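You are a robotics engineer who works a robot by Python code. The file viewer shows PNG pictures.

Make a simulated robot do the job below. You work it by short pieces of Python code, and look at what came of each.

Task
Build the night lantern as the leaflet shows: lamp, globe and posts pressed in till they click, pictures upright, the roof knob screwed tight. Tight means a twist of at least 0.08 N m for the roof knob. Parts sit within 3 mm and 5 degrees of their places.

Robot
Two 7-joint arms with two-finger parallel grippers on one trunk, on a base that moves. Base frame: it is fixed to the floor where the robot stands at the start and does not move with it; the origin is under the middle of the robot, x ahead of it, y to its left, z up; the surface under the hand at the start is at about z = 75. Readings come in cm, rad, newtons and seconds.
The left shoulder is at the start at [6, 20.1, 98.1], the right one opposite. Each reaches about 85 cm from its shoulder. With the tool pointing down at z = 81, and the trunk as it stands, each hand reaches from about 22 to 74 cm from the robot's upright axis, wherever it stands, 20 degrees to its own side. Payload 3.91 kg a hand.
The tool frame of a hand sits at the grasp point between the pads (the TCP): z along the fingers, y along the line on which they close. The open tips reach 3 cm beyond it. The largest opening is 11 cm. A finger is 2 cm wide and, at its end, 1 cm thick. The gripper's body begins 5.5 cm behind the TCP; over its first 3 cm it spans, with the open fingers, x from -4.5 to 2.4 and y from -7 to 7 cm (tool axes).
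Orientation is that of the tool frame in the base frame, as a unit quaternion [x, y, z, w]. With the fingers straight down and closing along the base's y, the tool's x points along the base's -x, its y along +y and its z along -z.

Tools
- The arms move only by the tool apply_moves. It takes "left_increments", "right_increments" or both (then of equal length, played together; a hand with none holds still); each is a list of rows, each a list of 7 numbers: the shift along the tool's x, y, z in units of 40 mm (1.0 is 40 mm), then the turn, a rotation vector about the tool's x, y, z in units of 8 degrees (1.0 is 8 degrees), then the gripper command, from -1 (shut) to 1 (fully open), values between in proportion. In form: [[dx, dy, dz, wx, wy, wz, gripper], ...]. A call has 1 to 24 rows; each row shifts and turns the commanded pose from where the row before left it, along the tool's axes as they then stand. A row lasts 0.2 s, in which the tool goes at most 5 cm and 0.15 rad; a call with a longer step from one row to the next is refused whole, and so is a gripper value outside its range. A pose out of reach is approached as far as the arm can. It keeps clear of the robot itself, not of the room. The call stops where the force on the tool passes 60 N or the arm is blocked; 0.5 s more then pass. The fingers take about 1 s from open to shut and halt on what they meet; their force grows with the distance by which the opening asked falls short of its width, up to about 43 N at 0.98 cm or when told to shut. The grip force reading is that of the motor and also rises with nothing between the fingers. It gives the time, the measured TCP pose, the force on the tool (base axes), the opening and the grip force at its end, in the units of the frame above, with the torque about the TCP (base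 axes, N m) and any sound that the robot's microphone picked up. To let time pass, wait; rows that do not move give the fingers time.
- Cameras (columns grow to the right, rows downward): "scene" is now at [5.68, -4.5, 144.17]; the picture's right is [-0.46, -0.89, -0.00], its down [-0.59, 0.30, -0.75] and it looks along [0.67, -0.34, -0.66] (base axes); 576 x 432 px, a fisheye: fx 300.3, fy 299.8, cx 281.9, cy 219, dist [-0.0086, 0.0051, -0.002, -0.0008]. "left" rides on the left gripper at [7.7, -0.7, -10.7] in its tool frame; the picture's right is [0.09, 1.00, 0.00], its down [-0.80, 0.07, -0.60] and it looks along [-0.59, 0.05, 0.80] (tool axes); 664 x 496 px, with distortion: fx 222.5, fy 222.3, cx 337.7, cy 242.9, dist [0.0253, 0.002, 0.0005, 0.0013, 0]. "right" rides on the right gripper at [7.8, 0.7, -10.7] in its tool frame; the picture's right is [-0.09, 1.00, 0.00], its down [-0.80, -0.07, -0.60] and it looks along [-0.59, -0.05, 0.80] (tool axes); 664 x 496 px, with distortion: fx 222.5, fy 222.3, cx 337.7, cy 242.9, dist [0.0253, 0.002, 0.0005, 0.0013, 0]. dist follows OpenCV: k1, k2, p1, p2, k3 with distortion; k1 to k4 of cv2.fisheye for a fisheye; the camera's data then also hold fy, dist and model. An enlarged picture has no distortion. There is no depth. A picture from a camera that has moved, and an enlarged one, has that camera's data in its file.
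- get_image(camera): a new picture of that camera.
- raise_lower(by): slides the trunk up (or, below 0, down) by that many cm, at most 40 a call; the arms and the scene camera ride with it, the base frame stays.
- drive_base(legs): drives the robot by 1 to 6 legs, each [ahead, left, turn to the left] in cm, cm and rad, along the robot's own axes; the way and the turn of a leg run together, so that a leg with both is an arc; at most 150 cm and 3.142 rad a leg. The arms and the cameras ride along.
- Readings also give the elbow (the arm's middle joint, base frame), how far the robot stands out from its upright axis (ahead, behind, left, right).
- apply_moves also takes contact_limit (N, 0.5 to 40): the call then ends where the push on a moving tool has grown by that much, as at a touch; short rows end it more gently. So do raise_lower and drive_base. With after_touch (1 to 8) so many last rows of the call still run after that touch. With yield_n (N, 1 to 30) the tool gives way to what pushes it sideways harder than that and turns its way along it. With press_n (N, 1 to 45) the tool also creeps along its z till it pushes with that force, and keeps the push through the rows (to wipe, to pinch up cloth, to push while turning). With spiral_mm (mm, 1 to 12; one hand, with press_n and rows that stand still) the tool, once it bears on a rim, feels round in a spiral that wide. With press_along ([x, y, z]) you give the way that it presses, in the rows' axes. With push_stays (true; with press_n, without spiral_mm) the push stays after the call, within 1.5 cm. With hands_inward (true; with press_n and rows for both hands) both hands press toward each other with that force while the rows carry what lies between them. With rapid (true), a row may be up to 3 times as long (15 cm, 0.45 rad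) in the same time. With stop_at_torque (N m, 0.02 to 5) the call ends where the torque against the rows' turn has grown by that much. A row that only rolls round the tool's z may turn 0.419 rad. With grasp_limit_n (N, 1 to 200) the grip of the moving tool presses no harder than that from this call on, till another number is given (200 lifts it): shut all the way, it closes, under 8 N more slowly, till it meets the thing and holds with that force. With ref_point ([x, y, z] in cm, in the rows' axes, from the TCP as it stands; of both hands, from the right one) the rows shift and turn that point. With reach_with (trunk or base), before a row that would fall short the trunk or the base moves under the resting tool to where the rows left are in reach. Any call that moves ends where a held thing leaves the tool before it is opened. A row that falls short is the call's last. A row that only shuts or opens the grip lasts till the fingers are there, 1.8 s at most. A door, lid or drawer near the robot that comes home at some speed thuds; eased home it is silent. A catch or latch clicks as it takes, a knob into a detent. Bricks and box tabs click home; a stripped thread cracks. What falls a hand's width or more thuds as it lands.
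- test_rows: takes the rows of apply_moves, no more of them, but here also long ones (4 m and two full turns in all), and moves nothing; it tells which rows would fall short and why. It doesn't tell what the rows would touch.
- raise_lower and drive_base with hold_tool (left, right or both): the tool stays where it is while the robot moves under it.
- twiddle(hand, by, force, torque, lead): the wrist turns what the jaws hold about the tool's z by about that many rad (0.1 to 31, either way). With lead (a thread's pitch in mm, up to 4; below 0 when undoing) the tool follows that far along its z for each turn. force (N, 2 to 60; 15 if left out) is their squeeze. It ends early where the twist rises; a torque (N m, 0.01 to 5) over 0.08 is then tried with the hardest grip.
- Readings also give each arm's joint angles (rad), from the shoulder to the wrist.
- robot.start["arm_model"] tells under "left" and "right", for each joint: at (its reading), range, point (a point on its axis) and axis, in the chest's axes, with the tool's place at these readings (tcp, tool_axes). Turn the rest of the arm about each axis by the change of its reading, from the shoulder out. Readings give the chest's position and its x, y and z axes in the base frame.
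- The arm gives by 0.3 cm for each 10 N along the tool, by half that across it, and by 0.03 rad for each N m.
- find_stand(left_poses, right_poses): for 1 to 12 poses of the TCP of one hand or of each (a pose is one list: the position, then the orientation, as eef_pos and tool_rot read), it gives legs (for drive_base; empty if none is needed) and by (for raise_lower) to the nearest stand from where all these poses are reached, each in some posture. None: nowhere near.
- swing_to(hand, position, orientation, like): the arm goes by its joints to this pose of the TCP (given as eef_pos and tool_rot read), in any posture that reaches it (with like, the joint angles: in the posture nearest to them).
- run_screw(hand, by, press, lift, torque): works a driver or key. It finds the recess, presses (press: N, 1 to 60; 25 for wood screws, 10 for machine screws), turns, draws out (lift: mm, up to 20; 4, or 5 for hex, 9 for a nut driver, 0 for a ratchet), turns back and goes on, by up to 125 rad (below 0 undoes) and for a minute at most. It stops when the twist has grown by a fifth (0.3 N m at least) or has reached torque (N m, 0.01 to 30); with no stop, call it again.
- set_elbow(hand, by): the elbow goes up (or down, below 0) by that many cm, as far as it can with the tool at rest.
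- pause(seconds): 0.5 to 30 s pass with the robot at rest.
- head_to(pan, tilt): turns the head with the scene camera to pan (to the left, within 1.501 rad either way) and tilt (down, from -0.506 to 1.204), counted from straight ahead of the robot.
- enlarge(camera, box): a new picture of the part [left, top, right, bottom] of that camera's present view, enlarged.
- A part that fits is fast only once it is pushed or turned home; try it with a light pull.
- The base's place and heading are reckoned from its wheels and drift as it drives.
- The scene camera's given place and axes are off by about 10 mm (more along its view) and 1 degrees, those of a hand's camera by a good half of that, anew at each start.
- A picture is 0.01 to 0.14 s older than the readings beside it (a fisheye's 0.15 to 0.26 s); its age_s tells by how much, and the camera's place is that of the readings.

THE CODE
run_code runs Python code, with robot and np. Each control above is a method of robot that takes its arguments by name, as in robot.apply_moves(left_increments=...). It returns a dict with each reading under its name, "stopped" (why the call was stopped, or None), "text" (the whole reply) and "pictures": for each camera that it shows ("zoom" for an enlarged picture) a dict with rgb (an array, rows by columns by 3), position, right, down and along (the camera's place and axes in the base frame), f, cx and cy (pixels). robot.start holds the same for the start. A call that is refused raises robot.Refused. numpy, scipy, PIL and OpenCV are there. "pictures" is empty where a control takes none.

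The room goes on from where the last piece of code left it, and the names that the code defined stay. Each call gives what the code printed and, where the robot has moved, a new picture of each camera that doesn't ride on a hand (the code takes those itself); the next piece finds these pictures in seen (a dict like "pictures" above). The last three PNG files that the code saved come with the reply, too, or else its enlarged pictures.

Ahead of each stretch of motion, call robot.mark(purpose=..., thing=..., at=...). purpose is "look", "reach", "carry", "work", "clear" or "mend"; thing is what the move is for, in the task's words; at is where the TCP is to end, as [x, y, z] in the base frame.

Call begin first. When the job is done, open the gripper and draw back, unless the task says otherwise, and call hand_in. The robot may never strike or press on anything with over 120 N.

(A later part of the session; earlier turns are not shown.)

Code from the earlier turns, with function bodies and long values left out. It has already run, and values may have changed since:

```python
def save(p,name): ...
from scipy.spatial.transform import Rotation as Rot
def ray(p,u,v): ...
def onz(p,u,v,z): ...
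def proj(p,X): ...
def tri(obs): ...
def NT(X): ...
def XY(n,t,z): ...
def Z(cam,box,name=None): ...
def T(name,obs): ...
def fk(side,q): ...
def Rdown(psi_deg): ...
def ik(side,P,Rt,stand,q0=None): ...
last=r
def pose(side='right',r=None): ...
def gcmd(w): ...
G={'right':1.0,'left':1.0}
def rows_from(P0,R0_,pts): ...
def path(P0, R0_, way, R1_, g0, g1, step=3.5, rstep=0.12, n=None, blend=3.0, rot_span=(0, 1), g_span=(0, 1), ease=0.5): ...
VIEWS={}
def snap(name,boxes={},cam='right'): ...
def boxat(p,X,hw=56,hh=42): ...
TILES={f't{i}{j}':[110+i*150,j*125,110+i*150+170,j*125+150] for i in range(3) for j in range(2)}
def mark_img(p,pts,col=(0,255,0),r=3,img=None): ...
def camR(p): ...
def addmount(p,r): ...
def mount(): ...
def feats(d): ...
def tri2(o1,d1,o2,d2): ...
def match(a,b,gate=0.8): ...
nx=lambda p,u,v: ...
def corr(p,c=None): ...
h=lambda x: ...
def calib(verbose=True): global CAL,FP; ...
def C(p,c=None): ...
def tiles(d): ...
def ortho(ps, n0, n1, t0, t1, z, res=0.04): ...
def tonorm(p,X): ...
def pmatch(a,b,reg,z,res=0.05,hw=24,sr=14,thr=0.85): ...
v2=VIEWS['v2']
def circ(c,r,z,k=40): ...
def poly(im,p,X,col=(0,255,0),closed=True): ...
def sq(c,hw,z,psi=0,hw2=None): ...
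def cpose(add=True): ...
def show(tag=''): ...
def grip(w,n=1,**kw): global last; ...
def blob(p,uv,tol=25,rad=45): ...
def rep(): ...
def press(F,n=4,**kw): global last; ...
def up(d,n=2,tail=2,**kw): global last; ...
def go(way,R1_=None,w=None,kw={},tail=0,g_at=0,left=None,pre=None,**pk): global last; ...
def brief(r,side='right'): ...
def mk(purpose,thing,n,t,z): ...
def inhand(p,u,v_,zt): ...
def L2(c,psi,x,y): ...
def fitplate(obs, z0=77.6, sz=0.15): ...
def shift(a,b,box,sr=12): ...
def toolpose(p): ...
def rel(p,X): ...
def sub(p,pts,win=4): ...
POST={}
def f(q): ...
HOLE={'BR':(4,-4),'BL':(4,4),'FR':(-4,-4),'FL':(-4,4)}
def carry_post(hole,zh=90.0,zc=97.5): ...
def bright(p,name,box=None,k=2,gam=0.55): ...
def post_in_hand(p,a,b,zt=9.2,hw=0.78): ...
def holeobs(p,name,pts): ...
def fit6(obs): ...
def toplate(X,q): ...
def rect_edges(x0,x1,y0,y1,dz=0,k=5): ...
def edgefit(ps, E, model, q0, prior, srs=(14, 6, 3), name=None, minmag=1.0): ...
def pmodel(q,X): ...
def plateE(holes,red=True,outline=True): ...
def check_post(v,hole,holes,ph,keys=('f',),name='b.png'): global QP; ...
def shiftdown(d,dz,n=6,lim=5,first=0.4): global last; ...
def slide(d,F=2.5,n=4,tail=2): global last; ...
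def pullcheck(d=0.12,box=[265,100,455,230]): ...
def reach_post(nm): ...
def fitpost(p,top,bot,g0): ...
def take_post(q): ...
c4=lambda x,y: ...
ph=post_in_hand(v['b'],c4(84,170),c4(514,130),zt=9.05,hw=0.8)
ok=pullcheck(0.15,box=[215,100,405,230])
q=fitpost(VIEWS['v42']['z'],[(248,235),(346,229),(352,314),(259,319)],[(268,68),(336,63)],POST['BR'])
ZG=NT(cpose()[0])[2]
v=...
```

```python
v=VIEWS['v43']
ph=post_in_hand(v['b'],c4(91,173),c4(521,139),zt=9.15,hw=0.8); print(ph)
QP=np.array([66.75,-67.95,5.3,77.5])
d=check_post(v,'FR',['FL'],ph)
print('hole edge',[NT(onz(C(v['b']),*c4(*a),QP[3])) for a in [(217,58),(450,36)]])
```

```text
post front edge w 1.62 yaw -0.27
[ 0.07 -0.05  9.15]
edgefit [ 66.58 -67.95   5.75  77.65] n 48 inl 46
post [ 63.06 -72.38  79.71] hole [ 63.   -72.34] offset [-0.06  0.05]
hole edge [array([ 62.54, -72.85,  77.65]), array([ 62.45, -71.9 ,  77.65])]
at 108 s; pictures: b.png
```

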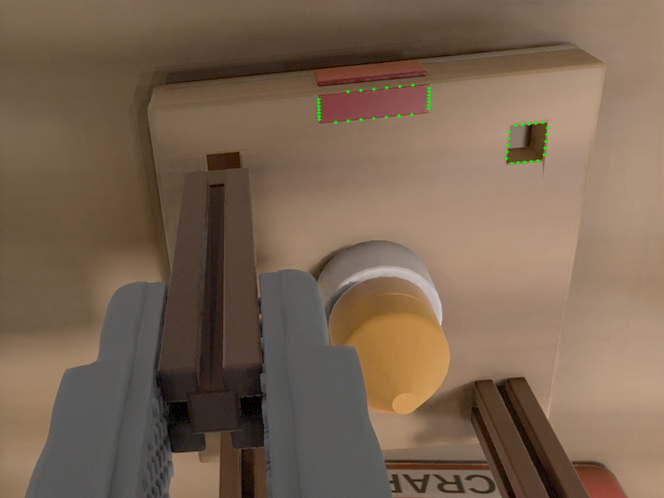

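```python
def shiftdown(d,dz,n=6,lim=5,first=0.4,dpsi=0):
    global last
    P,Rm=cpose(); g=G['right']; R2=Rot.from_euler('z',np.radians(dpsi)).as_matrix()@Rm
    pts=[(P+XY(d[0],d[1],-first),R2,g)]+[(P+XY(d[0],d[1],-first-(dz-first)*(i+1)/n),R2,g) for i in range(n)]
    last=robot.apply_moves(right_increments=rows_from(P,Rm,pts),contact_limit=lim); brief(last); return show()
P,Rm=shiftdown((0.05,0.05),2.2,n=4,lim=4,first=0.45,dpsi=0.45)
if NT(P)[2]<87.15:
    mk('work','post',63.1,-72.3,86.6); press(12,5)
v=snap('v44',dict(f=[275,120,455,255],b=[285,140,396,223])); bright(v['b'],'a.png',(214,120,380,245),4)
d=check_post(v,'FR',['FL'],ph)
```

```text
t 109.2 NT [ 62.99 -72.18  87.66] F [ 0.41  1.05 -0.4 ] M [0.01, 0.02, 0.01] w 1.53 gf 42.4 q [1.218, 0.677, -0.737, 1.211, 0.567, 1.079, -1.255]
    ["stopped in row 5 (right hand): the force on the tool changed by as much as was asked; the commanded pose now lies on the row's line, as far along as the tool got"]
  cam-pose  [ 63.13 -72.24  87.6 ] psi 5.53 tilt [-0.05 -0.21]
edgefit [ 66.69 -67.85   5.85  77.6 ] n 48 inl 44
post [ 63.06 -72.33  78.45] hole [ 63.12 -72.23] offset [0.05 0.1 ]
at 109 s; pictures: scene, a.png, b.png
```

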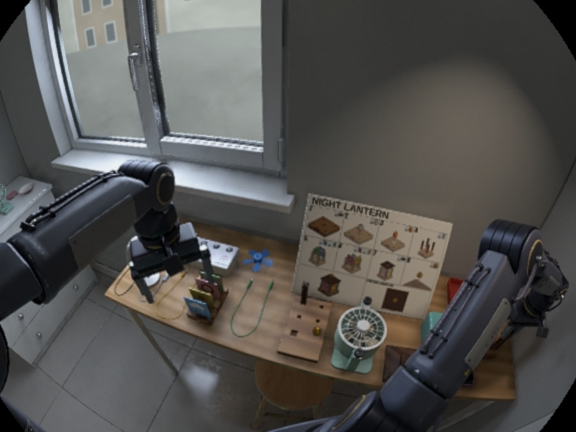

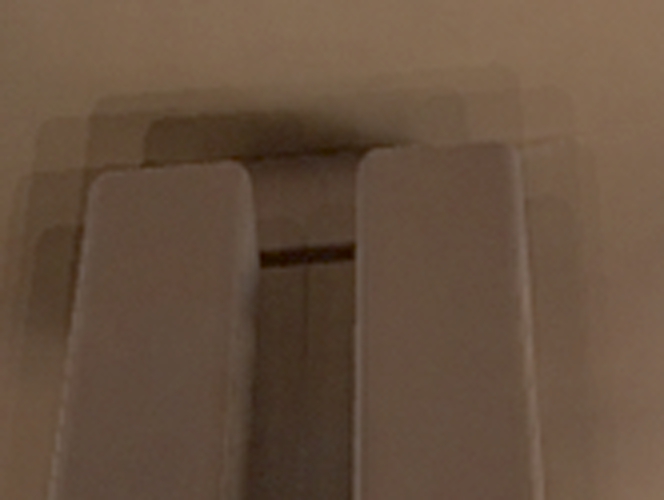

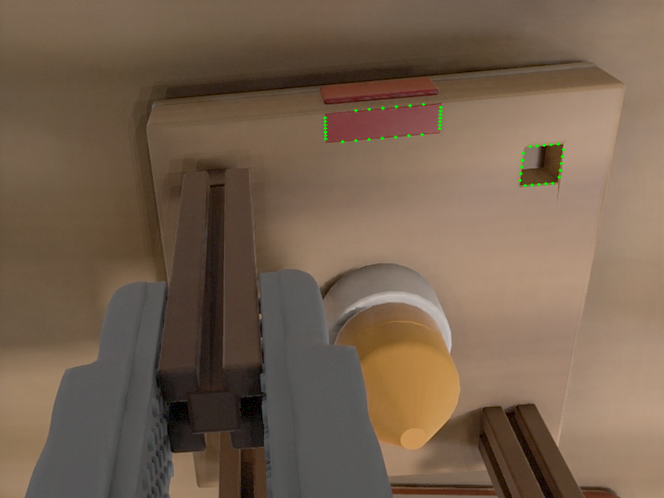

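```python
mk('work','post',63.15,-72.2,86.6)
P,Rm=slide((0.09,0.11),F=3,n=3,tail=2)
if NT(P)[2]<87.35: press(12,5)
v=snap('v45',dict(f=[275,120,455,255],b=[285,140,396,223])); bright(v['b'],'a.png',(214,120,380,245),4)
d=check_post(v,'FR',['FL'],ph)
```

```text
t 110.6 NT [ 63.32 -72.07  87.03] F [ 0.61  0.59 -0.6 ] M [-0.01, 0.04, -0.05] w 1.53 gf 42.8 q [1.218, 0.688, -0.733, 1.211, 0.571, 1.068, -1.253]
  cam-pose  [ 63.2  -72.17  87.09] psi 5.54 tilt [-0.17 -0.22]
t 111.8 NT [ 63.27 -72.16  86.59] F [-1.72  0.45 12.5 ] M [0.22, 0.0, 0.0] w 1.53 gf 42.6 q [1.229, 0.7, -0.724, 1.204, 0.578, 1.063, -1.257]
    ['heard: snap']
  cam-pose  [ 63.22 -72.3   86.62] psi 5.47 tilt [-0.04 -0.07]
edgefit [ 66.66 -67.99   5.92  77.69] n 48 inl 46
post [ 63.15 -72.37  77.47] hole [ 63.09 -72.38] offset [-0.06 -0.01]
at 112 s; pictures: scene, a.png, b.png
```

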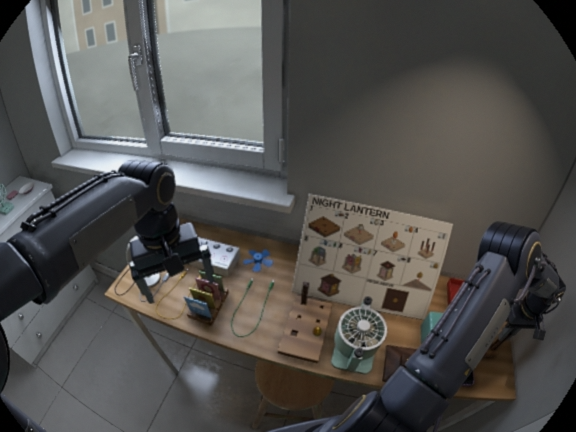

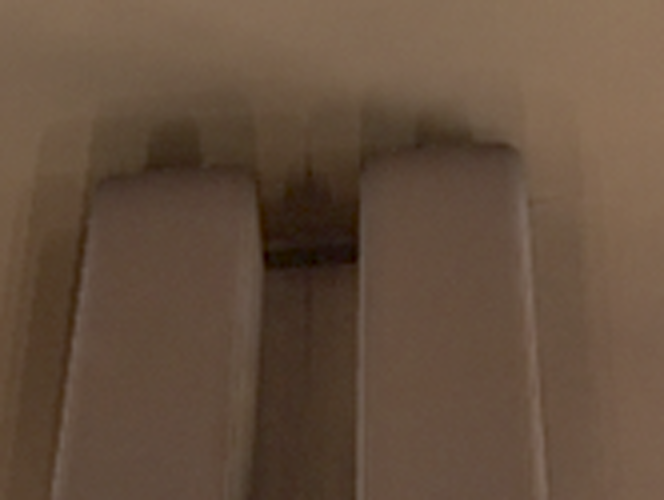

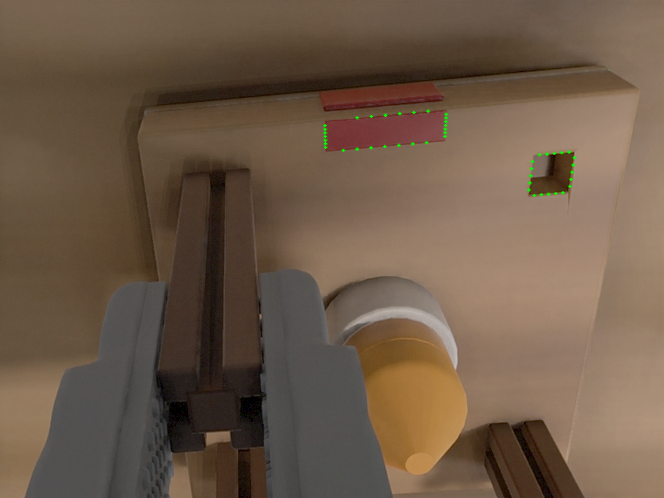

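```python
ok=pullcheck(0.12,box=[275,120,455,255]); print(ok)
if ok:
    mk('clear','post',63.2,-72.3,86.6); grip(3.2)
    reach_post('BL'); print(NT(last['right_elbow']))
    v=snap('v46',dict(TILES,z=[280,140,400,250],rk=[470,40,664,200],rk2=[520,70,664,180])); save(v['z'],'a.png'); save(v['rk'],'b.png')
```

```text
t 112.6 NT [ 63.28 -72.16  86.59] F [-0.55 -1.99 -0.7 ] M [0.07, -0.16, -0.03] w 1.53 gf 43.1 q [1.227, 0.695, -0.723, 1.213, 0.576, 1.059, -1.258]
    ["stopped in row 2 (right hand): the force on the tool changed by as much as was asked; the commanded pose now lies on the row's line, as far along as the tool got"]
  cam-pose  [ 63.23 -72.31  86.62] psi 5.51 tilt [-0.03 -0.11]
t 113.4 NT [ 63.29 -72.17  86.59] F [-2.2 -0.2 -1.7] M [0.05, -0.04, 0.01] w 1.53 gf 42.8 q [1.227, 0.695, -0.723, 1.21, 0.574, 1.061, -1.257]
  cam-pose  [ 63.24 -72.33  86.62] psi 5.55 tilt [-0.09 -0.06]
pull -1.7 picture moved px 0.18905784
True
t 115.0 NT [ 63.23 -72.24  86.64] F [ 0.12  0.49 -0.7 ] M [0.0, -0.02, 0.04] w 3.25 gf 0.1 q [1.225, 0.695, -0.724, 1.21, 0.572, 1.065, -1.255]
  cam-pose  [ 63.23 -72.2   86.68] psi 5.50 tilt [-0.12 -0.06]
t 119.4 NT [ 66.59 -11.95  89.47] F [ 0.18 -0.91 -0.7 ] M [0.0, -0.02, -0.02] w 3.25 gf 0.1 q [-0.258, 0.71, -0.754, 1.627, 0.173, 0.843, 0.307]
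  cam-pose  [ 66.62 -11.93  89.42] psi 2.50 tilt [-0.21 -0.34]
[ 44.99 -19.62 130.8 ]
at 119 s; pictures: scene, a.png, b.png
```

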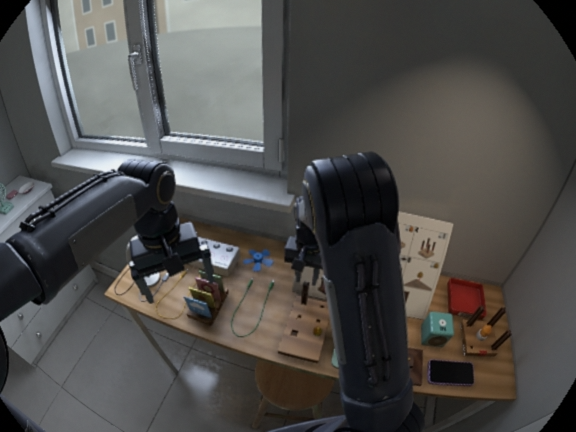

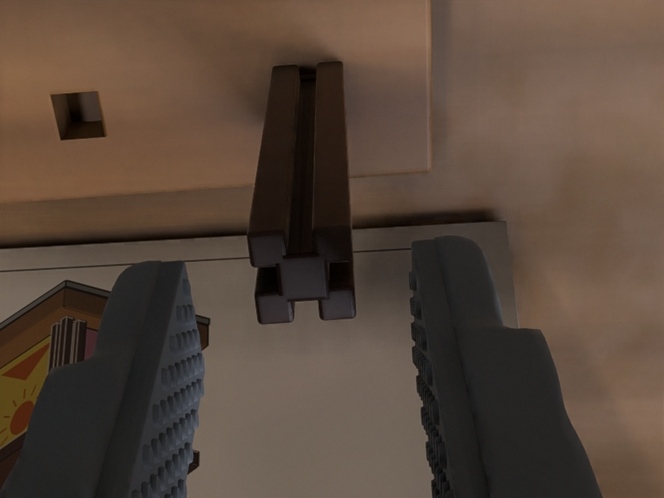

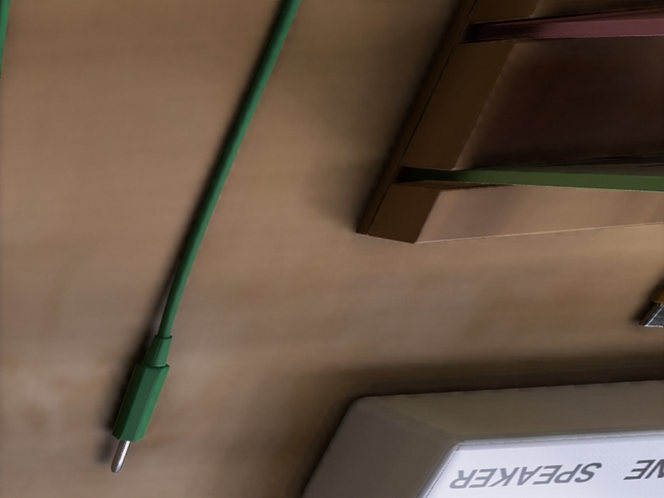

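```python
q=fitpost(VIEWS['v46']['z'],[(248,236),(351,230),(356,318),(259,324)],[(273,66),(342,62)],POST['BL'])
v=take_post(q); ZG=NT(cpose()[0])[2]; print(ZG)
if 1.4<last['right_gripper_width']<1.7:
    CEN=np.array([66.8,-67.9]); PSI=5.7
    carry_post('FL',zh=88.7)
    v=snap('v47',dict(f=[205,120,385,255],b=[285,140,396,223])); bright(v['f'],'a.png'); bright(v['b'],'b.png',(214,120,380,245),4)
```

```text
post [ 66.47 -12.     1.75  85.72] rms 0.4805103158439554 in tool [ 0.14 -0.04  3.7 ]
t 120.6 NT [ 66.4  -11.74  85.73] F [-1.04 -0.12 -0.3 ] M [-0.03, 0.05, -0.02] w 3.25 gf 0.0 q [-0.209, 0.778, -0.714, 1.642, 0.208, 0.749, 0.297]
  cam-pose  [ 66.38 -11.78  85.79] psi 1.97 tilt [ 0.18 -0.28]
t 121.4 NT [ 66.4  -11.77  85.75] F [-0.26  0.1  -0.1 ] M [0.01, 0.01, 0.0] w 1.53 gf 42.8 q [-0.201, 0.773, -0.707, 1.644, 0.211, 0.749, 0.29]
  cam-pose  [ 66.41 -11.81  85.82] psi 2.02 tilt [-0.08  0.16]
85.81925537859863
t 126.2 NT [ 62.04 -64.26  88.9 ] F [ 0.39 -0.16  0.5 ] M [-0.02, -0.01, 0.04] w 1.52 gf 43.1 q [0.923, 0.539, -0.89, 1.522, 0.56, 0.949, -1.232]
  cam-pose  [ 62.05 -64.19  88.71] psi 5.84 tilt [0.34 0.  ]
at 126 s; pictures: scene, a.png, b.png
```

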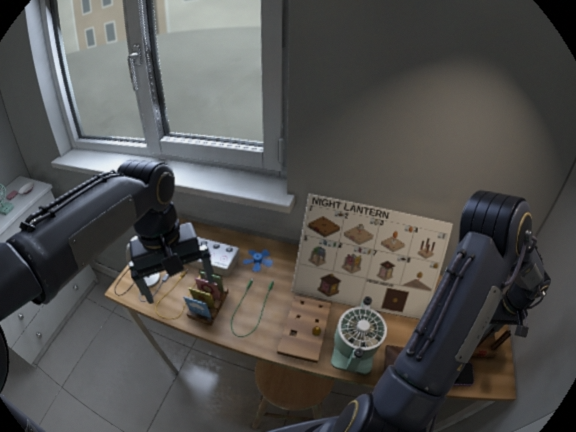

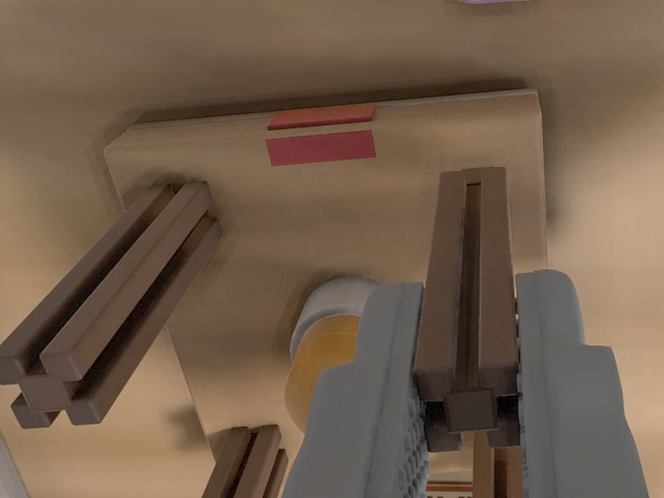

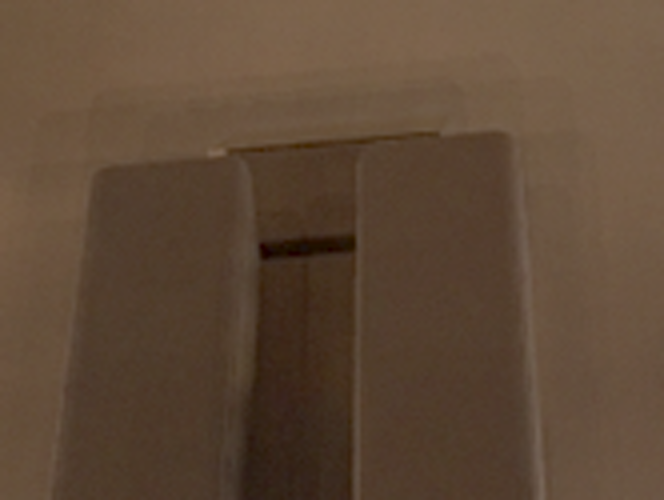

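```python
v=VIEWS['v47']
ph=post_in_hand(v['b'],c4(90,168),c4(516,129),zt=9.25,hw=0.8); print(ph)
QP=np.array([66.7,-67.9,5.8,77.6])
def check_post(v,hole,holes,ph,keys=('f',),name='b.png',z0=77.6):
    global QP
    E=plateE(holes); x,y=HOLE[hole]
    q=edgefit([v[k] for k in keys],E,pmodel,QP,lambda q:[(q[3]-z0)/0.03,(q[2]-5.8)/0.2],name=name); QP=q
    P,Rm=toolpose(v['full']); po=NT(P+Rm@ph); h_=L2(q[:2],q[2],x,y)
    print('post',po,'hole',h_,'offset',h_-po[:2]); return h_-po[:2]
d=check_post(v,'FL',[],ph)
e=np.array([NT(onz(C(v['b']),*c4(*a),QP[3])) for a in [(208,151),(441,131)]]); print('hole by its edge',e,L2(e.mean(0),5.8,0.48,0))
```

```text
post front edge w 1.61 yaw 0.43
[ 0.07 -0.07  9.25]
edgefit [ 66.73 -67.8    5.81  77.61] n 29 inl 29
post [ 62.05 -64.26  79.46] hole [ 62.35 -64.22] offset [0.3  0.04]
hole by its edge [[ 61.89 -64.75  77.61]
 [ 61.79 -63.8   77.61]] [ 62.31 -64.23]
at 126 s; pictures: b.png
```

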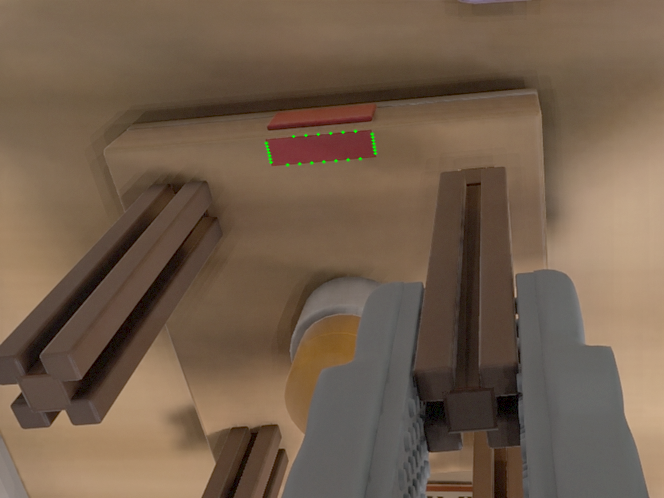

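```python
P,Rm=shiftdown((0.36,0.04),2.0,n=4,lim=4,first=0.4)
if NT(P)[2]<87.25:
    mk('work','post',62.4,-64.2,86.7); press(12,5)
v=snap('v48',dict(f=[205,120,385,255],b=[285,140,396,223])); bright(v['b'],'a.png',(214,120,380,245),4)
d=check_post(v,'FL',[],ph)
```

```text
t 127.7 NT [ 62.56 -64.34  87.58] F [ 0.23 -0.77  0.  ] M [0.02, 0.0, 0.03] w 1.52 gf 42.8 q [0.941, 0.571, -0.869, 1.506, 0.578, 0.935, -1.234]
    ["stopped in row 5 (right hand): the force on the tool changed by as much as was asked; the commanded pose now lies on the row's line, as far along as the tool got"]
  cam-pose  [ 62.64 -64.33  87.58] psi 5.74 tilt [ 0.32 -0.17]
edgefit [ 66.8  -67.92   5.8   77.61] n 29 inl 29
post [ 62.63 -64.43  78.33] hole [ 62.42 -64.34] offset [-0.22  0.09]
at 128 s; pictures: scene, a.png, b.png
```

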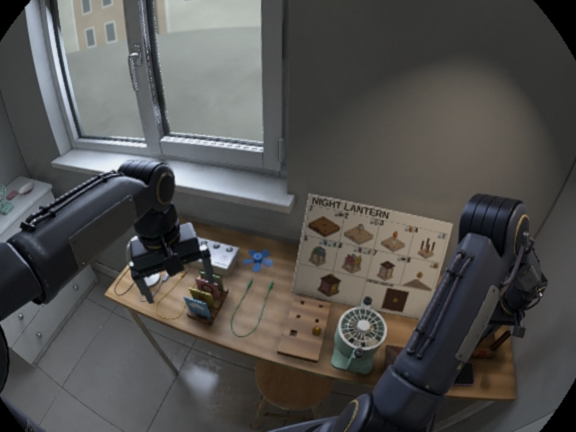

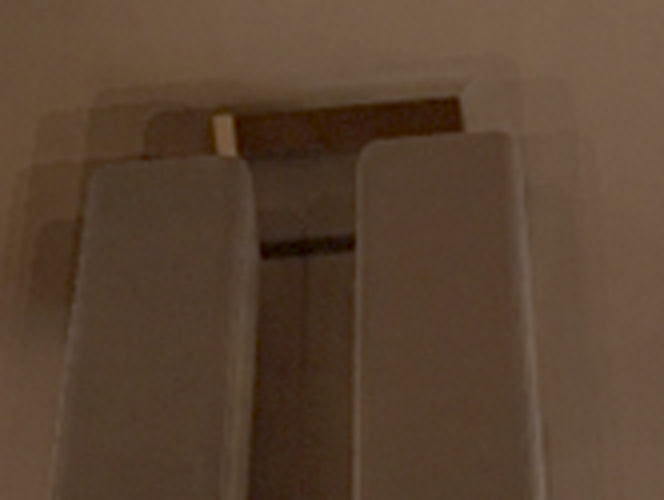

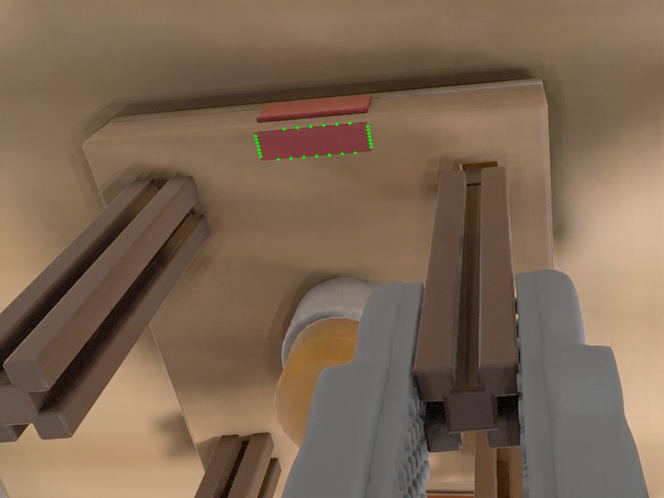

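```python
mk('work','post',62.45,-64.25,86.7)
P,Rm=slide((-0.16,0.10),F=3,n=3,tail=2)
if NT(P)[2]<87.35: press(12,5)
v=snap('v49',dict(f=[205,120,385,255],b=[285,140,396,223])); bright(v['b'],'a.png',(214,120,380,245),4)
d=check_post(v,'FL',[],ph)
```

```text
t 128.9 NT [ 62.47 -64.16  87.39] F [-0.55  0.52 -0.5 ] M [0.02, -0.02, 0.02] w 1.52 gf 42.6 q [0.941, 0.571, -0.866, 1.515, 0.579, 0.927, -1.236]
  cam-pose  [ 62.45 -64.25  87.33] psi 5.74 tilt [ 0.32 -0.09]
t 130.1 NT [ 62.48 -64.18  86.61] F [-0.51  0.43 13.2 ] M [0.13, 0.08, 0.03] w 1.52 gf 42.9 q [0.955, 0.592, -0.852, 1.51, 0.59, 0.915, -1.241]
    ['heard: snap']
  cam-pose  [ 62.36 -64.26  86.54] psi 5.69 tilt [ 0.25 -0.06]
edgefit [ 66.6  -67.91   5.81  77.62] n 29 inl 29
post [ 62.34 -64.35  77.29] hole [ 62.21 -64.34] offset [-0.12  0.01]
at 130 s; pictures: scene, a.png, b.png
```

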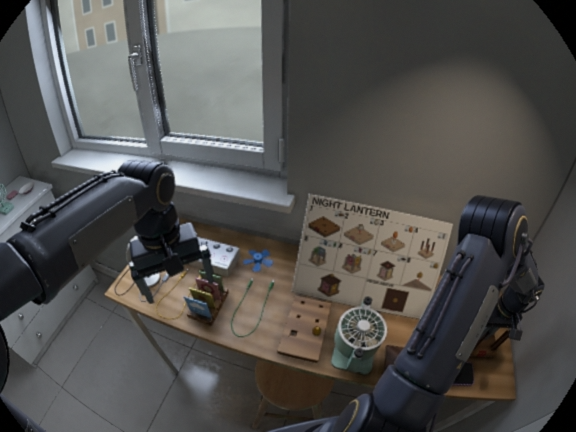

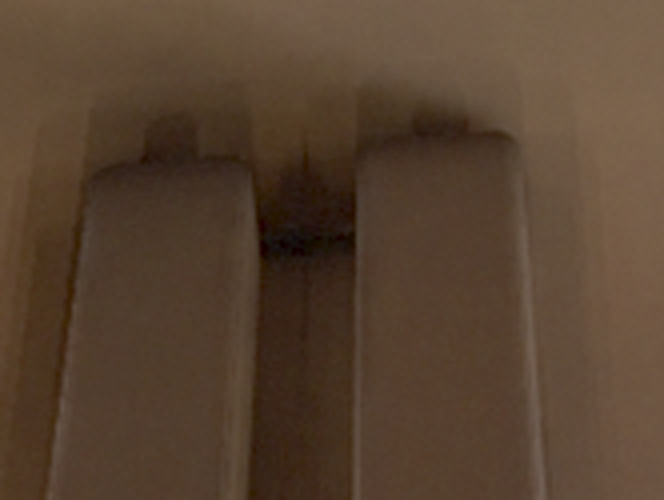

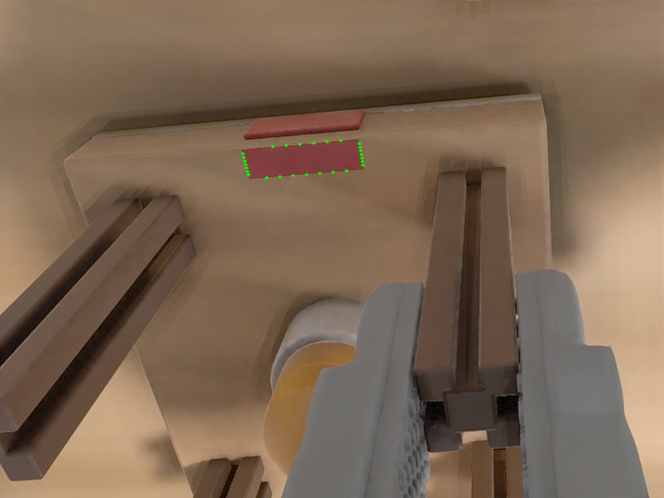

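```python
ok=pullcheck(0.12,box=[205,120,385,255]); print(ok)
if ok:
    mk('clear','post',62.4,-64.25,86.6); grip(3.2)
v=snap('v50',dict(f=[205,120,385,255]))
Lf=robot.get_image(camera='left')['pictures']['left']
l2=Z('left',boxat(Lf,XY(58,15,80),60,45),'a.png')
save(v2['t20'],'b.png')
s5=Z('scene',[300,235,375,290],'c.png')
```

```text
t 131.5 NT [ 62.48 -64.17  86.61] F [ 1.48 -2.41 -0.5 ] M [0.03, 0.05, 0.0] w 1.52 gf 43.2 q [0.951, 0.586, -0.853, 1.517, 0.588, 0.911, -1.241]
    ["stopped in row 2 (right hand): the force on the tool changed by as much as was asked; the commanded pose now lies on the row's line, as far along as the tool got"]
  cam-pose  [ 62.35 -64.25  86.54] psi 5.69 tilt [ 0.27 -0.07]
t 132.1 NT [ 62.46 -64.17  86.61] F [ 3.1  -2.36 -3.4 ] M [0.01, 0.03, -0.01] w 1.52 gf 43.9 q [0.951, 0.585, -0.852, 1.518, 0.588, 0.909, -1.243]
  cam-pose  [ 62.34 -64.25  86.54] psi 5.70 tilt [ 0.32 -0.07]
pull -3.4 picture moved px 0.19430165
True
t 133.8 NT [ 62.5  -64.18  86.61] F [-0.08 -0.58  0.3 ] M [0.0, -0.01, -0.01] w 3.22 gf 0.1 q [0.953, 0.588, -0.852, 1.513, 0.588, 0.915, -1.239]
  cam-pose  [ 62.38 -64.25  86.55] psi 5.71 tilt [ 0.2  -0.05]
at 134 s; pictures: scene, a.png, b.png, c.png
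```

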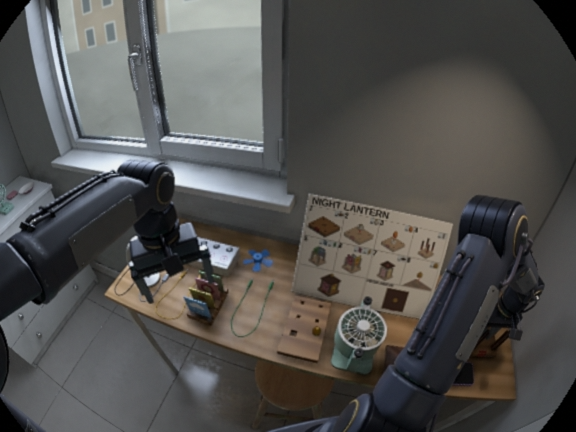

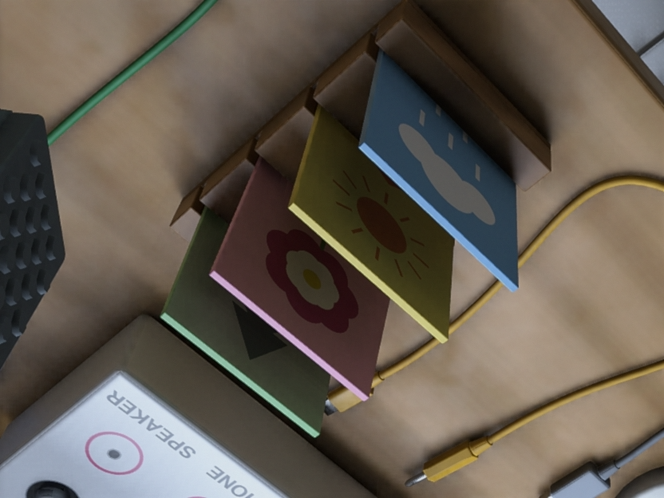

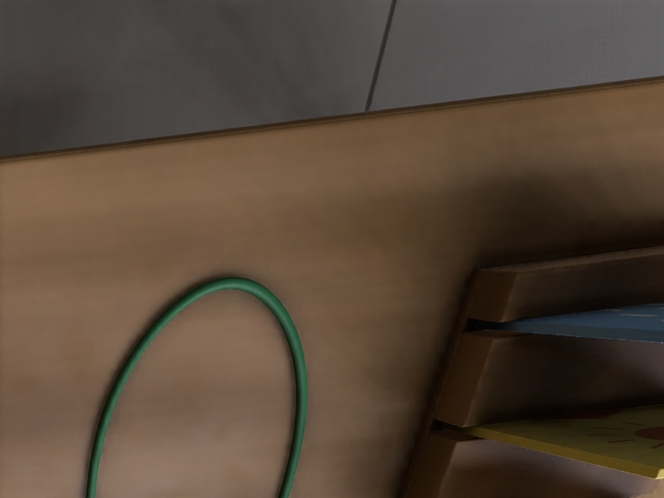

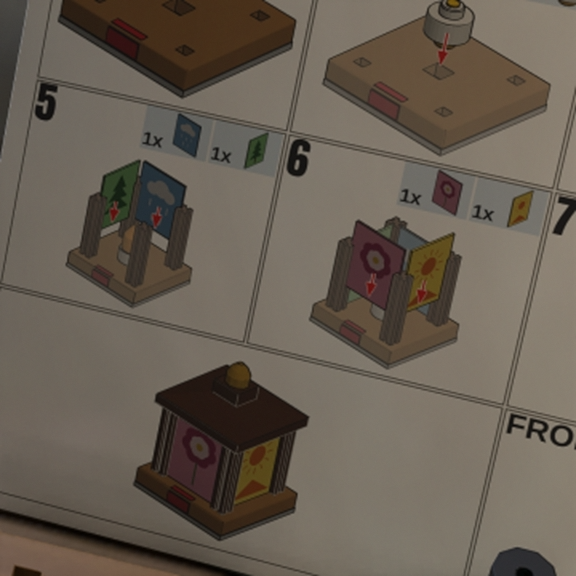

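```python
bright(v2['full'],'a.png',(498,70,664,215),4,0.7)
bright(VIEWS['v46']['full'],'b.png',(498,0,664,150),4,0.7)
for z in (83.5,84,84.5):
    print(z,[NT(onz(l2,*a,z))[:2] for a in [(362,147),(516,289),(291,207),(446,340),(211,275),(367,398),(162,317),(318,434)]])
```

```text
83.5 [array([52.56, 11.63]), array([52.24, 18.98]), array([55.91, 11.73]), array([55.57, 19.07]), array([59.97, 11.85]), array([59.59, 19.19]), array([62.62, 11.94]), array([62.23, 19.27])]
84 [array([52.34, 11.48]), array([52.03, 18.73]), array([55.64, 11.57]), array([55.31, 18.81]), array([59.64, 11.69]), array([59.27, 18.93]), array([62.26, 11.78]), array([61.88, 19.01])]
84.5 [array([52.12, 11.33]), array([51.81, 18.47]), array([55.38, 11.42]), array([55.05, 18.56]), array([59.32, 11.54]), array([58.96, 18.68]), array([61.91, 11.63]), array([61.52, 18.75])]
at 134 s; pictures: a.png, b.png
```

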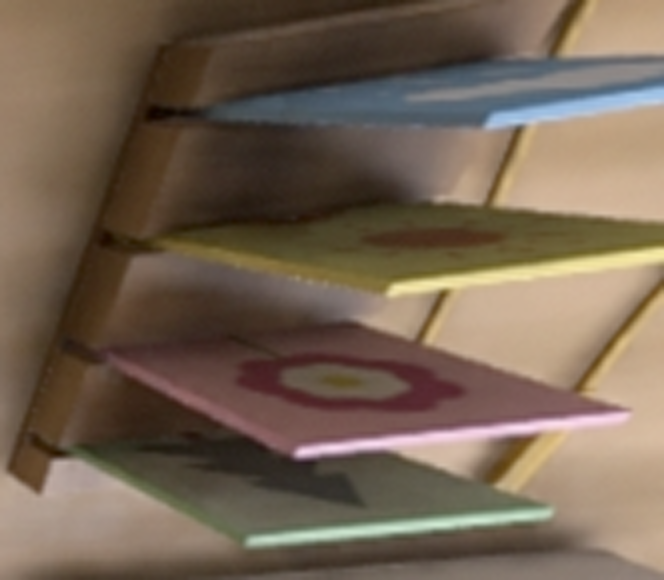

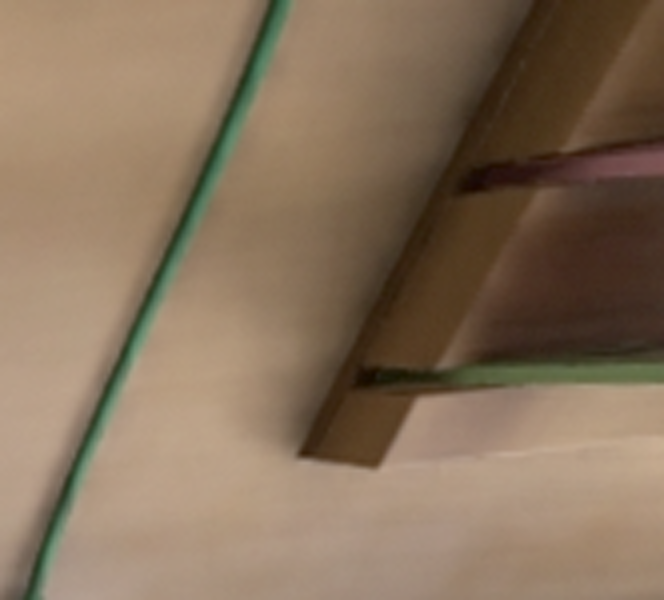

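```python
cv=lambda x,y:(498+(x-1.5)/4,70+(y-1.5)/4)
F2=C(v2['full']); PAN={}
for nm,a,b in [('blue',(362,147),(490,121)),('yellow',(291,207),(391,289)),('pink',(211,275),(298,452)),('pinkL',(367,398),(626,414)),('green',(162,317),(248,541)),('greenL',(318,434),(551,513))]:
    PAN[nm]=NT(T(nm,[(l2,*a),(F2,*cv(*b))]))
    print('     right cam only, z 84.2',NT(onz(F2,*cv(*b),84.2)))
st=(last['chest position'][0],last['chest position'][1],0.381,last['chest position'][2])
qn=np.array(last['right_joint angles'])
for k,(n_,t_,z_,ps) in dict(blue=(52.5,15.5,85,92),green=(62.3,15.6,85,92),greenhi=(62.3,15.6,95,92),back=(70.7,-67.5,98,95.7),back2=(70.7,-67.5,98,-84.3),front=(62.7,-68.3,98,95.7),left=(66.3,-64,98,5.7)).items():
    q_,e,el,d=ik('right',XY(n_,t_,z_),Rdown(ps),st,np.array([0.7,0.7,-0.4,1.2,0.1,1.0,-0.5])); print(k,q_,round(e,2),el,round(d,1))
```

```text
blue [ 52.26 -10.35  84.16] NT [52.06 11.34 84.16] [0.21 0.21]
     right cam only, z 84.2 [51.86 11.14 84.2 ]
yellow [ 55.24 -11.57  84.22] NT [55.28 11.41 84.22] [0.23 0.23]
     right cam only, z 84.2 [55.06 11.26 84.2 ]
pink [ 58.85 -13.02  84.3 ] NT [59.16 11.51 84.3 ] [0.25 0.25]
     right cam only, z 84.2 [58.94 11.42 84.2 ]
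pinkL [61.51 -6.27 84.09] NT [58.91 18.76 84.09] [0.26 0.26]
     right cam only, z 84.2 [58.59 18.38 84.2 ]
green [ 61.22 -13.96  84.33] NT [61.71 11.6  84.33] [0.26 0.26]
     right cam only, z 84.2 [61.49 11.53 84.2 ]
greenL [63.91 -7.24 84.16] NT [61.5  18.83 84.16] [0.22 0.22]
     right cam only, z 84.2 [61.23 18.57 84.2 ]
blue [-0.38  1.12 -0.18  1.16 -0.2   0.99 -0.41] 0.0 [ 43.07  -8.73 122.74] 54.4
green [-0.23  1.23 -0.23  0.81 -0.14  1.16 -0.61] 0.0 [ 46.82  -8.45 117.97] 59.7
greenhi [-0.28  1.11 -0.23  0.74 -0.14  1.36 -0.61] 0.0 [ 45.61  -9.98 121.88] 60.6
back [ 1.35  0.53 -0.19  0.97  0.07  1.3  -2.38] 0.0 [ 47.89 -47.88 126.73] 57.5
back2 [ 1.09  0.59 -0.7   0.97  0.4   1.34  0.6 ] 0.0 [ 51.13 -44.27 125.61] 57.5
front [ 1.39  0.36 -0.28  1.28  0.13  1.17 -2.54] 0.0 [ 44.12 -46.39 130.65] 52.2
left [ 1.09  0.38 -0.52  1.29  0.19  1.17 -0.9 ] 0.0 [ 46.21 -43.42 130.6 ] 52.0
at 134 s; pictures: none, as the robot has not moved
```

```python
PL,RL=pose('left')
def left_rows(N):
    pts=path(PL,RL,[XY(24,22,PL[2])],RL,1,1,n=9); return rows_from(PL,RL,pts)+[[0,0,0,0,0,0,1.0]]*(N-9)
P,Rm=cpose(); p=NT(P); BLUE=(51.75,14.8)
way=[XY(p[0],p[1],93.5),XY(*BLUE,93.5),XY(*BLUE,88.8)]; pk=dict(step=4.8,ease=0.3,blend=3,rot_span=(0.12,0.9))
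rows=rows_from(P,Rm,path(P,Rm,way,Rdown(92.4),-.5,-.5,**pk)); print(len(rows),max(np.linalg.norm(r_[:3]) for r_ in rows)*4)
t_=robot.test_rows(right_increments=rows,left_increments=left_rows(len(rows))); print(t_['text'])
```

```text
22 4.668701958648245
every row is in reach
at 134 s; pictures: scene
```

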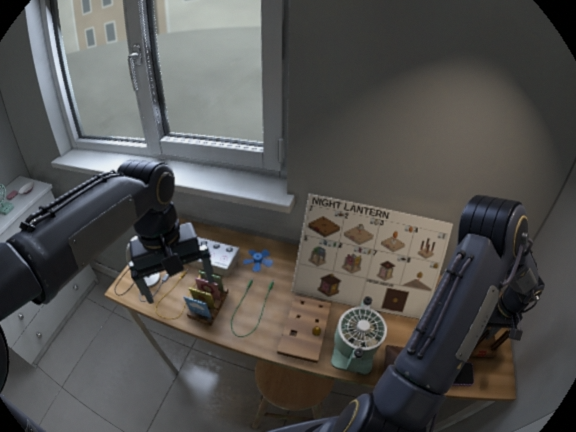

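```python
mk('reach','blue picture panel',*BLUE,85.0)
go(way,Rdown(92.4),w=2.4,g_at=8,left=left_rows,**pk)
v=snap('v51',dict(z=[270,110,440,260],b=[285,150,396,233])); save(v['z'],'a.png'); save(v['full'],'b.png'); save(Z('scene',[445,295,520,370]),'c.png')
```

```text
t 139.2 NT [51.88 14.82 88.92] F [-0.16 -0.39 -0.4 ] M [0.01, 0.02, -0.02] w 2.39 gf 0.0 q [-0.473, 1.033, -0.302, 1.208, -0.087, 1.028, -0.469]
    ["left joints allow a turn about the tool's z of: [3.316, -2.793]"]
  cam-pose  [51.84 14.81 88.88] psi 92.20 tilt [-0.03 -0.09]
at 139 s; pictures: scene, a.png, b.png, c.png
```

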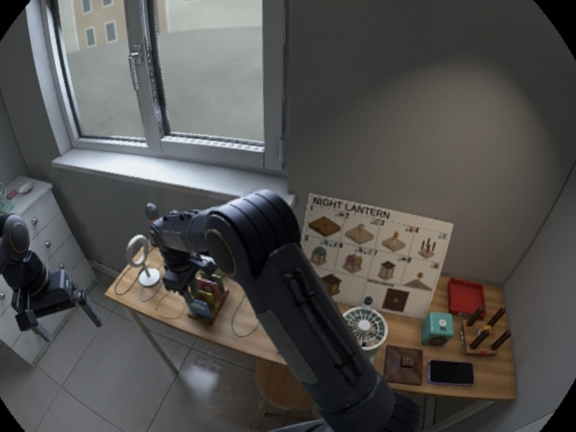

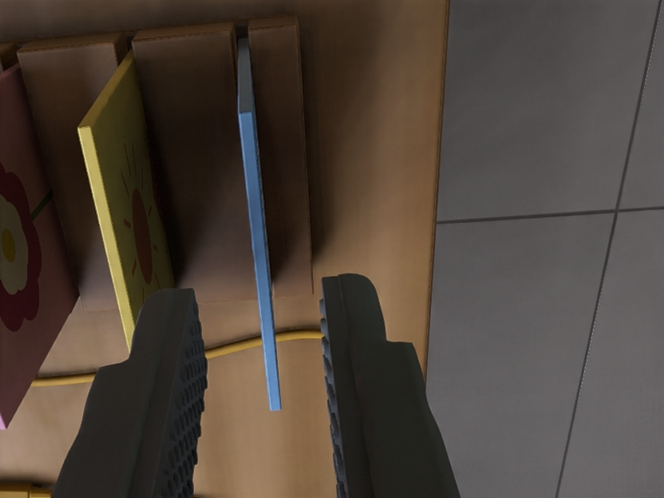

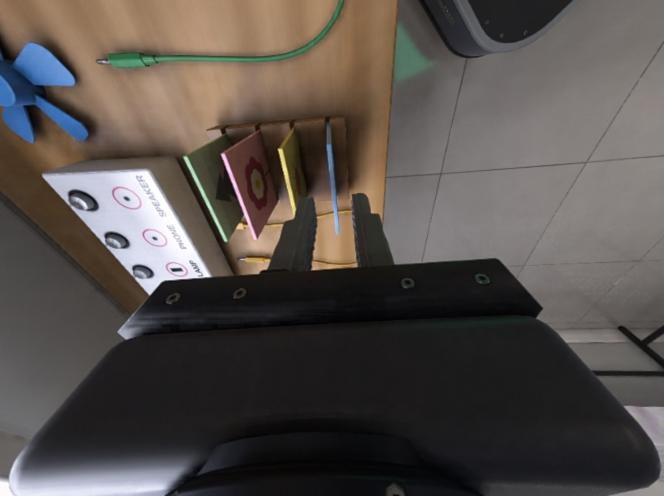

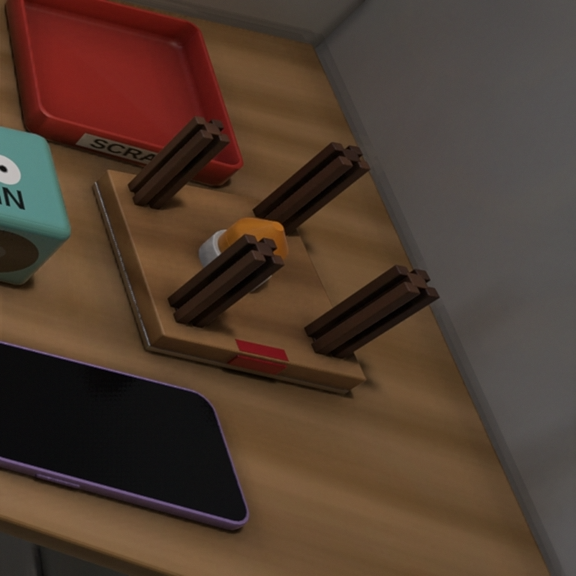

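```python
v=VIEWS['v51']; p=C(v['z'])
v['r']=v['r']; v['l']=Z('right',[170,110,320,250],'a.png')
T('blue near',[(p,245,113),(F2,*cv(490,121))]); T('yellow near',[(p,85,127),(F2,*cv(391,289))])
for z in (84.0,84.2,84.4):
    a,b=NT(onz(p,245,113,z)),NT(onz(p,276,410,z)); print(z,a,b,'w %.2f'%np.linalg.norm(a-b),'mid',(a+b)/2,'yaw %.2f'%np.degrees(np.arctan2(b[1]-a[1],b[0]-a[0])),'thick %.2f'%np.linalg.norm(onz(p,238.5,113,z)-onz(p,252,112,z)))
for z in (75.2,75.5): print('bottom near',NT(onz(p,243,39,z)))
```

```text
blue near [ 52.02 -10.61  84.32] NT [51.93 11.   84.32] [0.09 0.09]
yellow near [ 54.96 -11.79  84.37] NT [55.1  11.1  84.37] [0.09 0.09]
84.0 [52.04 11.06 84.  ] [51.73 18.31 84.  ] w 7.25 mid [51.89 14.69 84.  ] yaw 92.41 thick 0.27
84.2 [52.03 11.02 84.2 ] [51.73 18.17 84.2 ] w 7.16 mid [51.88 14.59 84.2 ] yaw 92.41 thick 0.27
84.4 [52.02 10.97 84.4 ] [51.72 18.03 84.4 ] w 7.07 mid [51.87 14.5  84.4 ] yaw 92.41 thick 0.26
bottom near [52.36 11.08 75.2 ]
bottom near [52.35 11.03 75.5 ]
at 139 s; pictures: a.png
```

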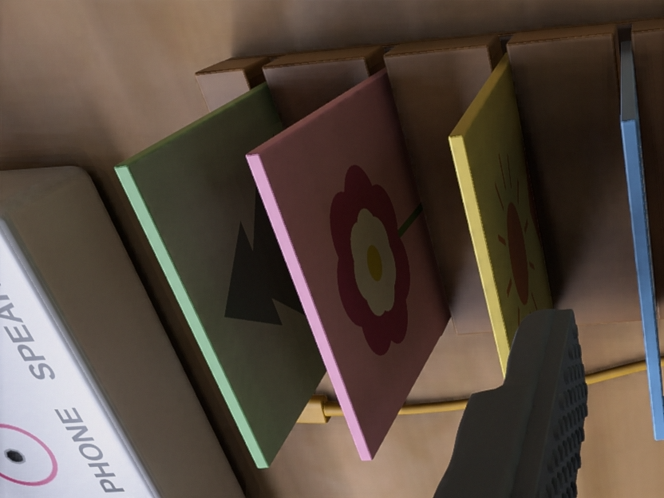

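```python
go([XY(52.15,14.55,87.3),XY(52.17,14.55,85.1)],Rdown(92.4),w=1.8,n=4,blend=0.8)
v=snap('v52',dict(z=[270,130,420,270])); save(v['z'],'a.png')
if np.linalg.norm(last['right_force'])<3:
    grip(0,grasp_limit_n=15)
    v=snap('v53',dict(z=[270,130,420,270],b=[285,115,396,198])); save(v['z'],'b.png'); save(v['b'],'c.png')
```

```text
t 140.5 NT [52.11 14.4  85.16] F [0.02 0.45 0.9 ] M [0.0, 0.0, 0.0] w 1.86 gf 0.0 q [-0.456, 1.091, -0.318, 1.23, -0.072, 0.944, -0.489]
  cam-pose  [52.13 14.48 85.32] psi 92.45 tilt [ 0.15 -0.15]
t 141.8 NT [52.14 14.43 85.16] F [ 0.53  0.78 -0.1 ] M [0.02, -0.02, 0.0] w 0.18 gf 42.6 q [-0.452, 1.091, -0.316, 1.229, -0.07, 0.946, -0.49]
  cam-pose  [52.15 14.53 85.3 ] psi 92.47 tilt [-0.02 -0.07]
at 142 s; pictures: scene, a.png, b.png, c.png
```

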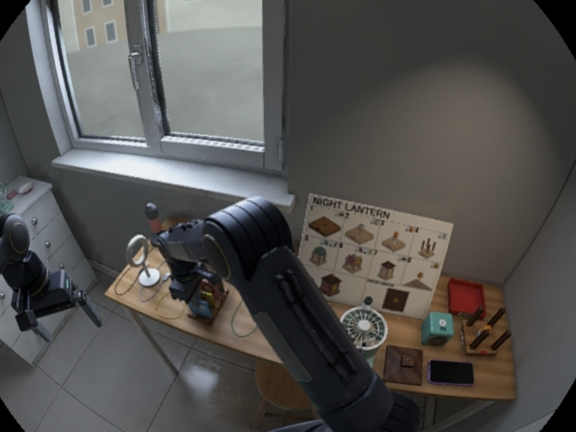

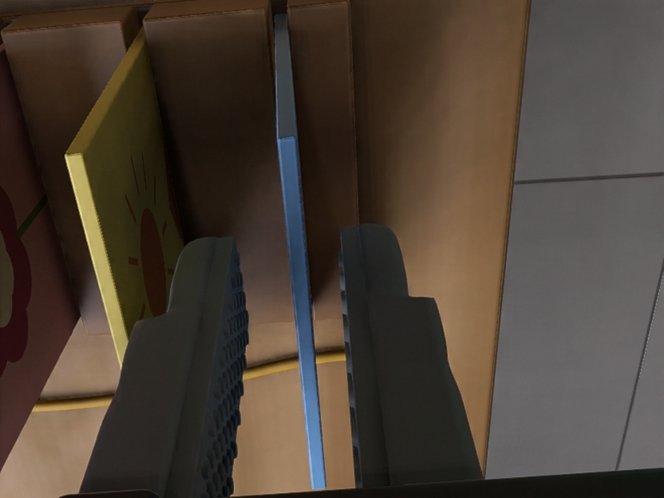

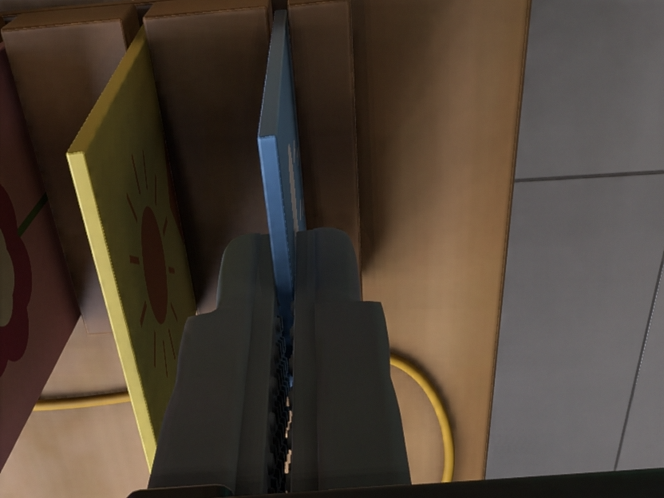

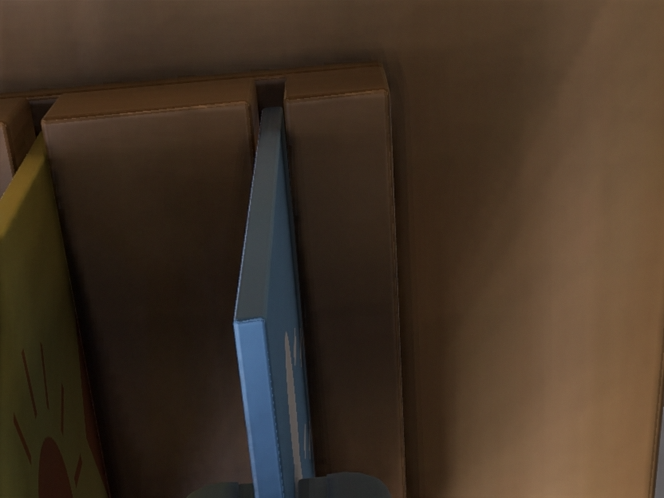

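```python
CEN=np.array([66.72,-67.94]); PSI=5.8
vb=VIEWS['v53']['b']; print('top',inhand(vb,249,321,1.0),'bottom',inhand(vb,272,108,10.0))
P,Rm=cpose(); p=NT(P); tg=L2(CEN,PSI,4,0)
way=[XY(p[0],p[1],99.5),XY(*tg,99.5),XY(*tg,98.3)]; pk=dict(step=4.85,ease=0.2,blend=6,rot_span=(0.2,0.9))
rows=rows_from(P,Rm,path(P,Rm,way,Rdown(90+PSI),-1,-1,**pk)); print(len(rows),max(np.linalg.norm(r_[:3]) for r_ in rows)*4)
t_=robot.test_rows(right_increments=rows[:24]); print(t_['text'])
if 'every row' in t_['text']:
    mk('carry','blue picture panel',*tg,87.5)
    go(way,Rdown(90+PSI),**pk)
    v=snap('v54',dict(z=[270,80,450,215],b=[285,115,396,198])); bright(v['z'],'a.png'); bright(v['b'],'b.png'); save(v['full'],'c.png')
```

```text
top [ 3.45 -0.08  1.  ] bottom [ 3.45 -0.09 10.  ]
23 4.640340161546874
every row is in reach
t 147.5 NT [ 70.68 -67.6   98.34] F [ 0.47 -0.34  0.3 ] M [-0.02, -0.02, 0.02] w 0.23 gf 14.7 q [1.091, 0.585, -0.714, 0.976, 0.412, 1.342, -2.553]
  cam-pose  [ 70.67 -67.63  98.28] psi 95.75 tilt [0.17 0.02]
at 148 s; pictures: scene, a.png, b.png, c.png
```

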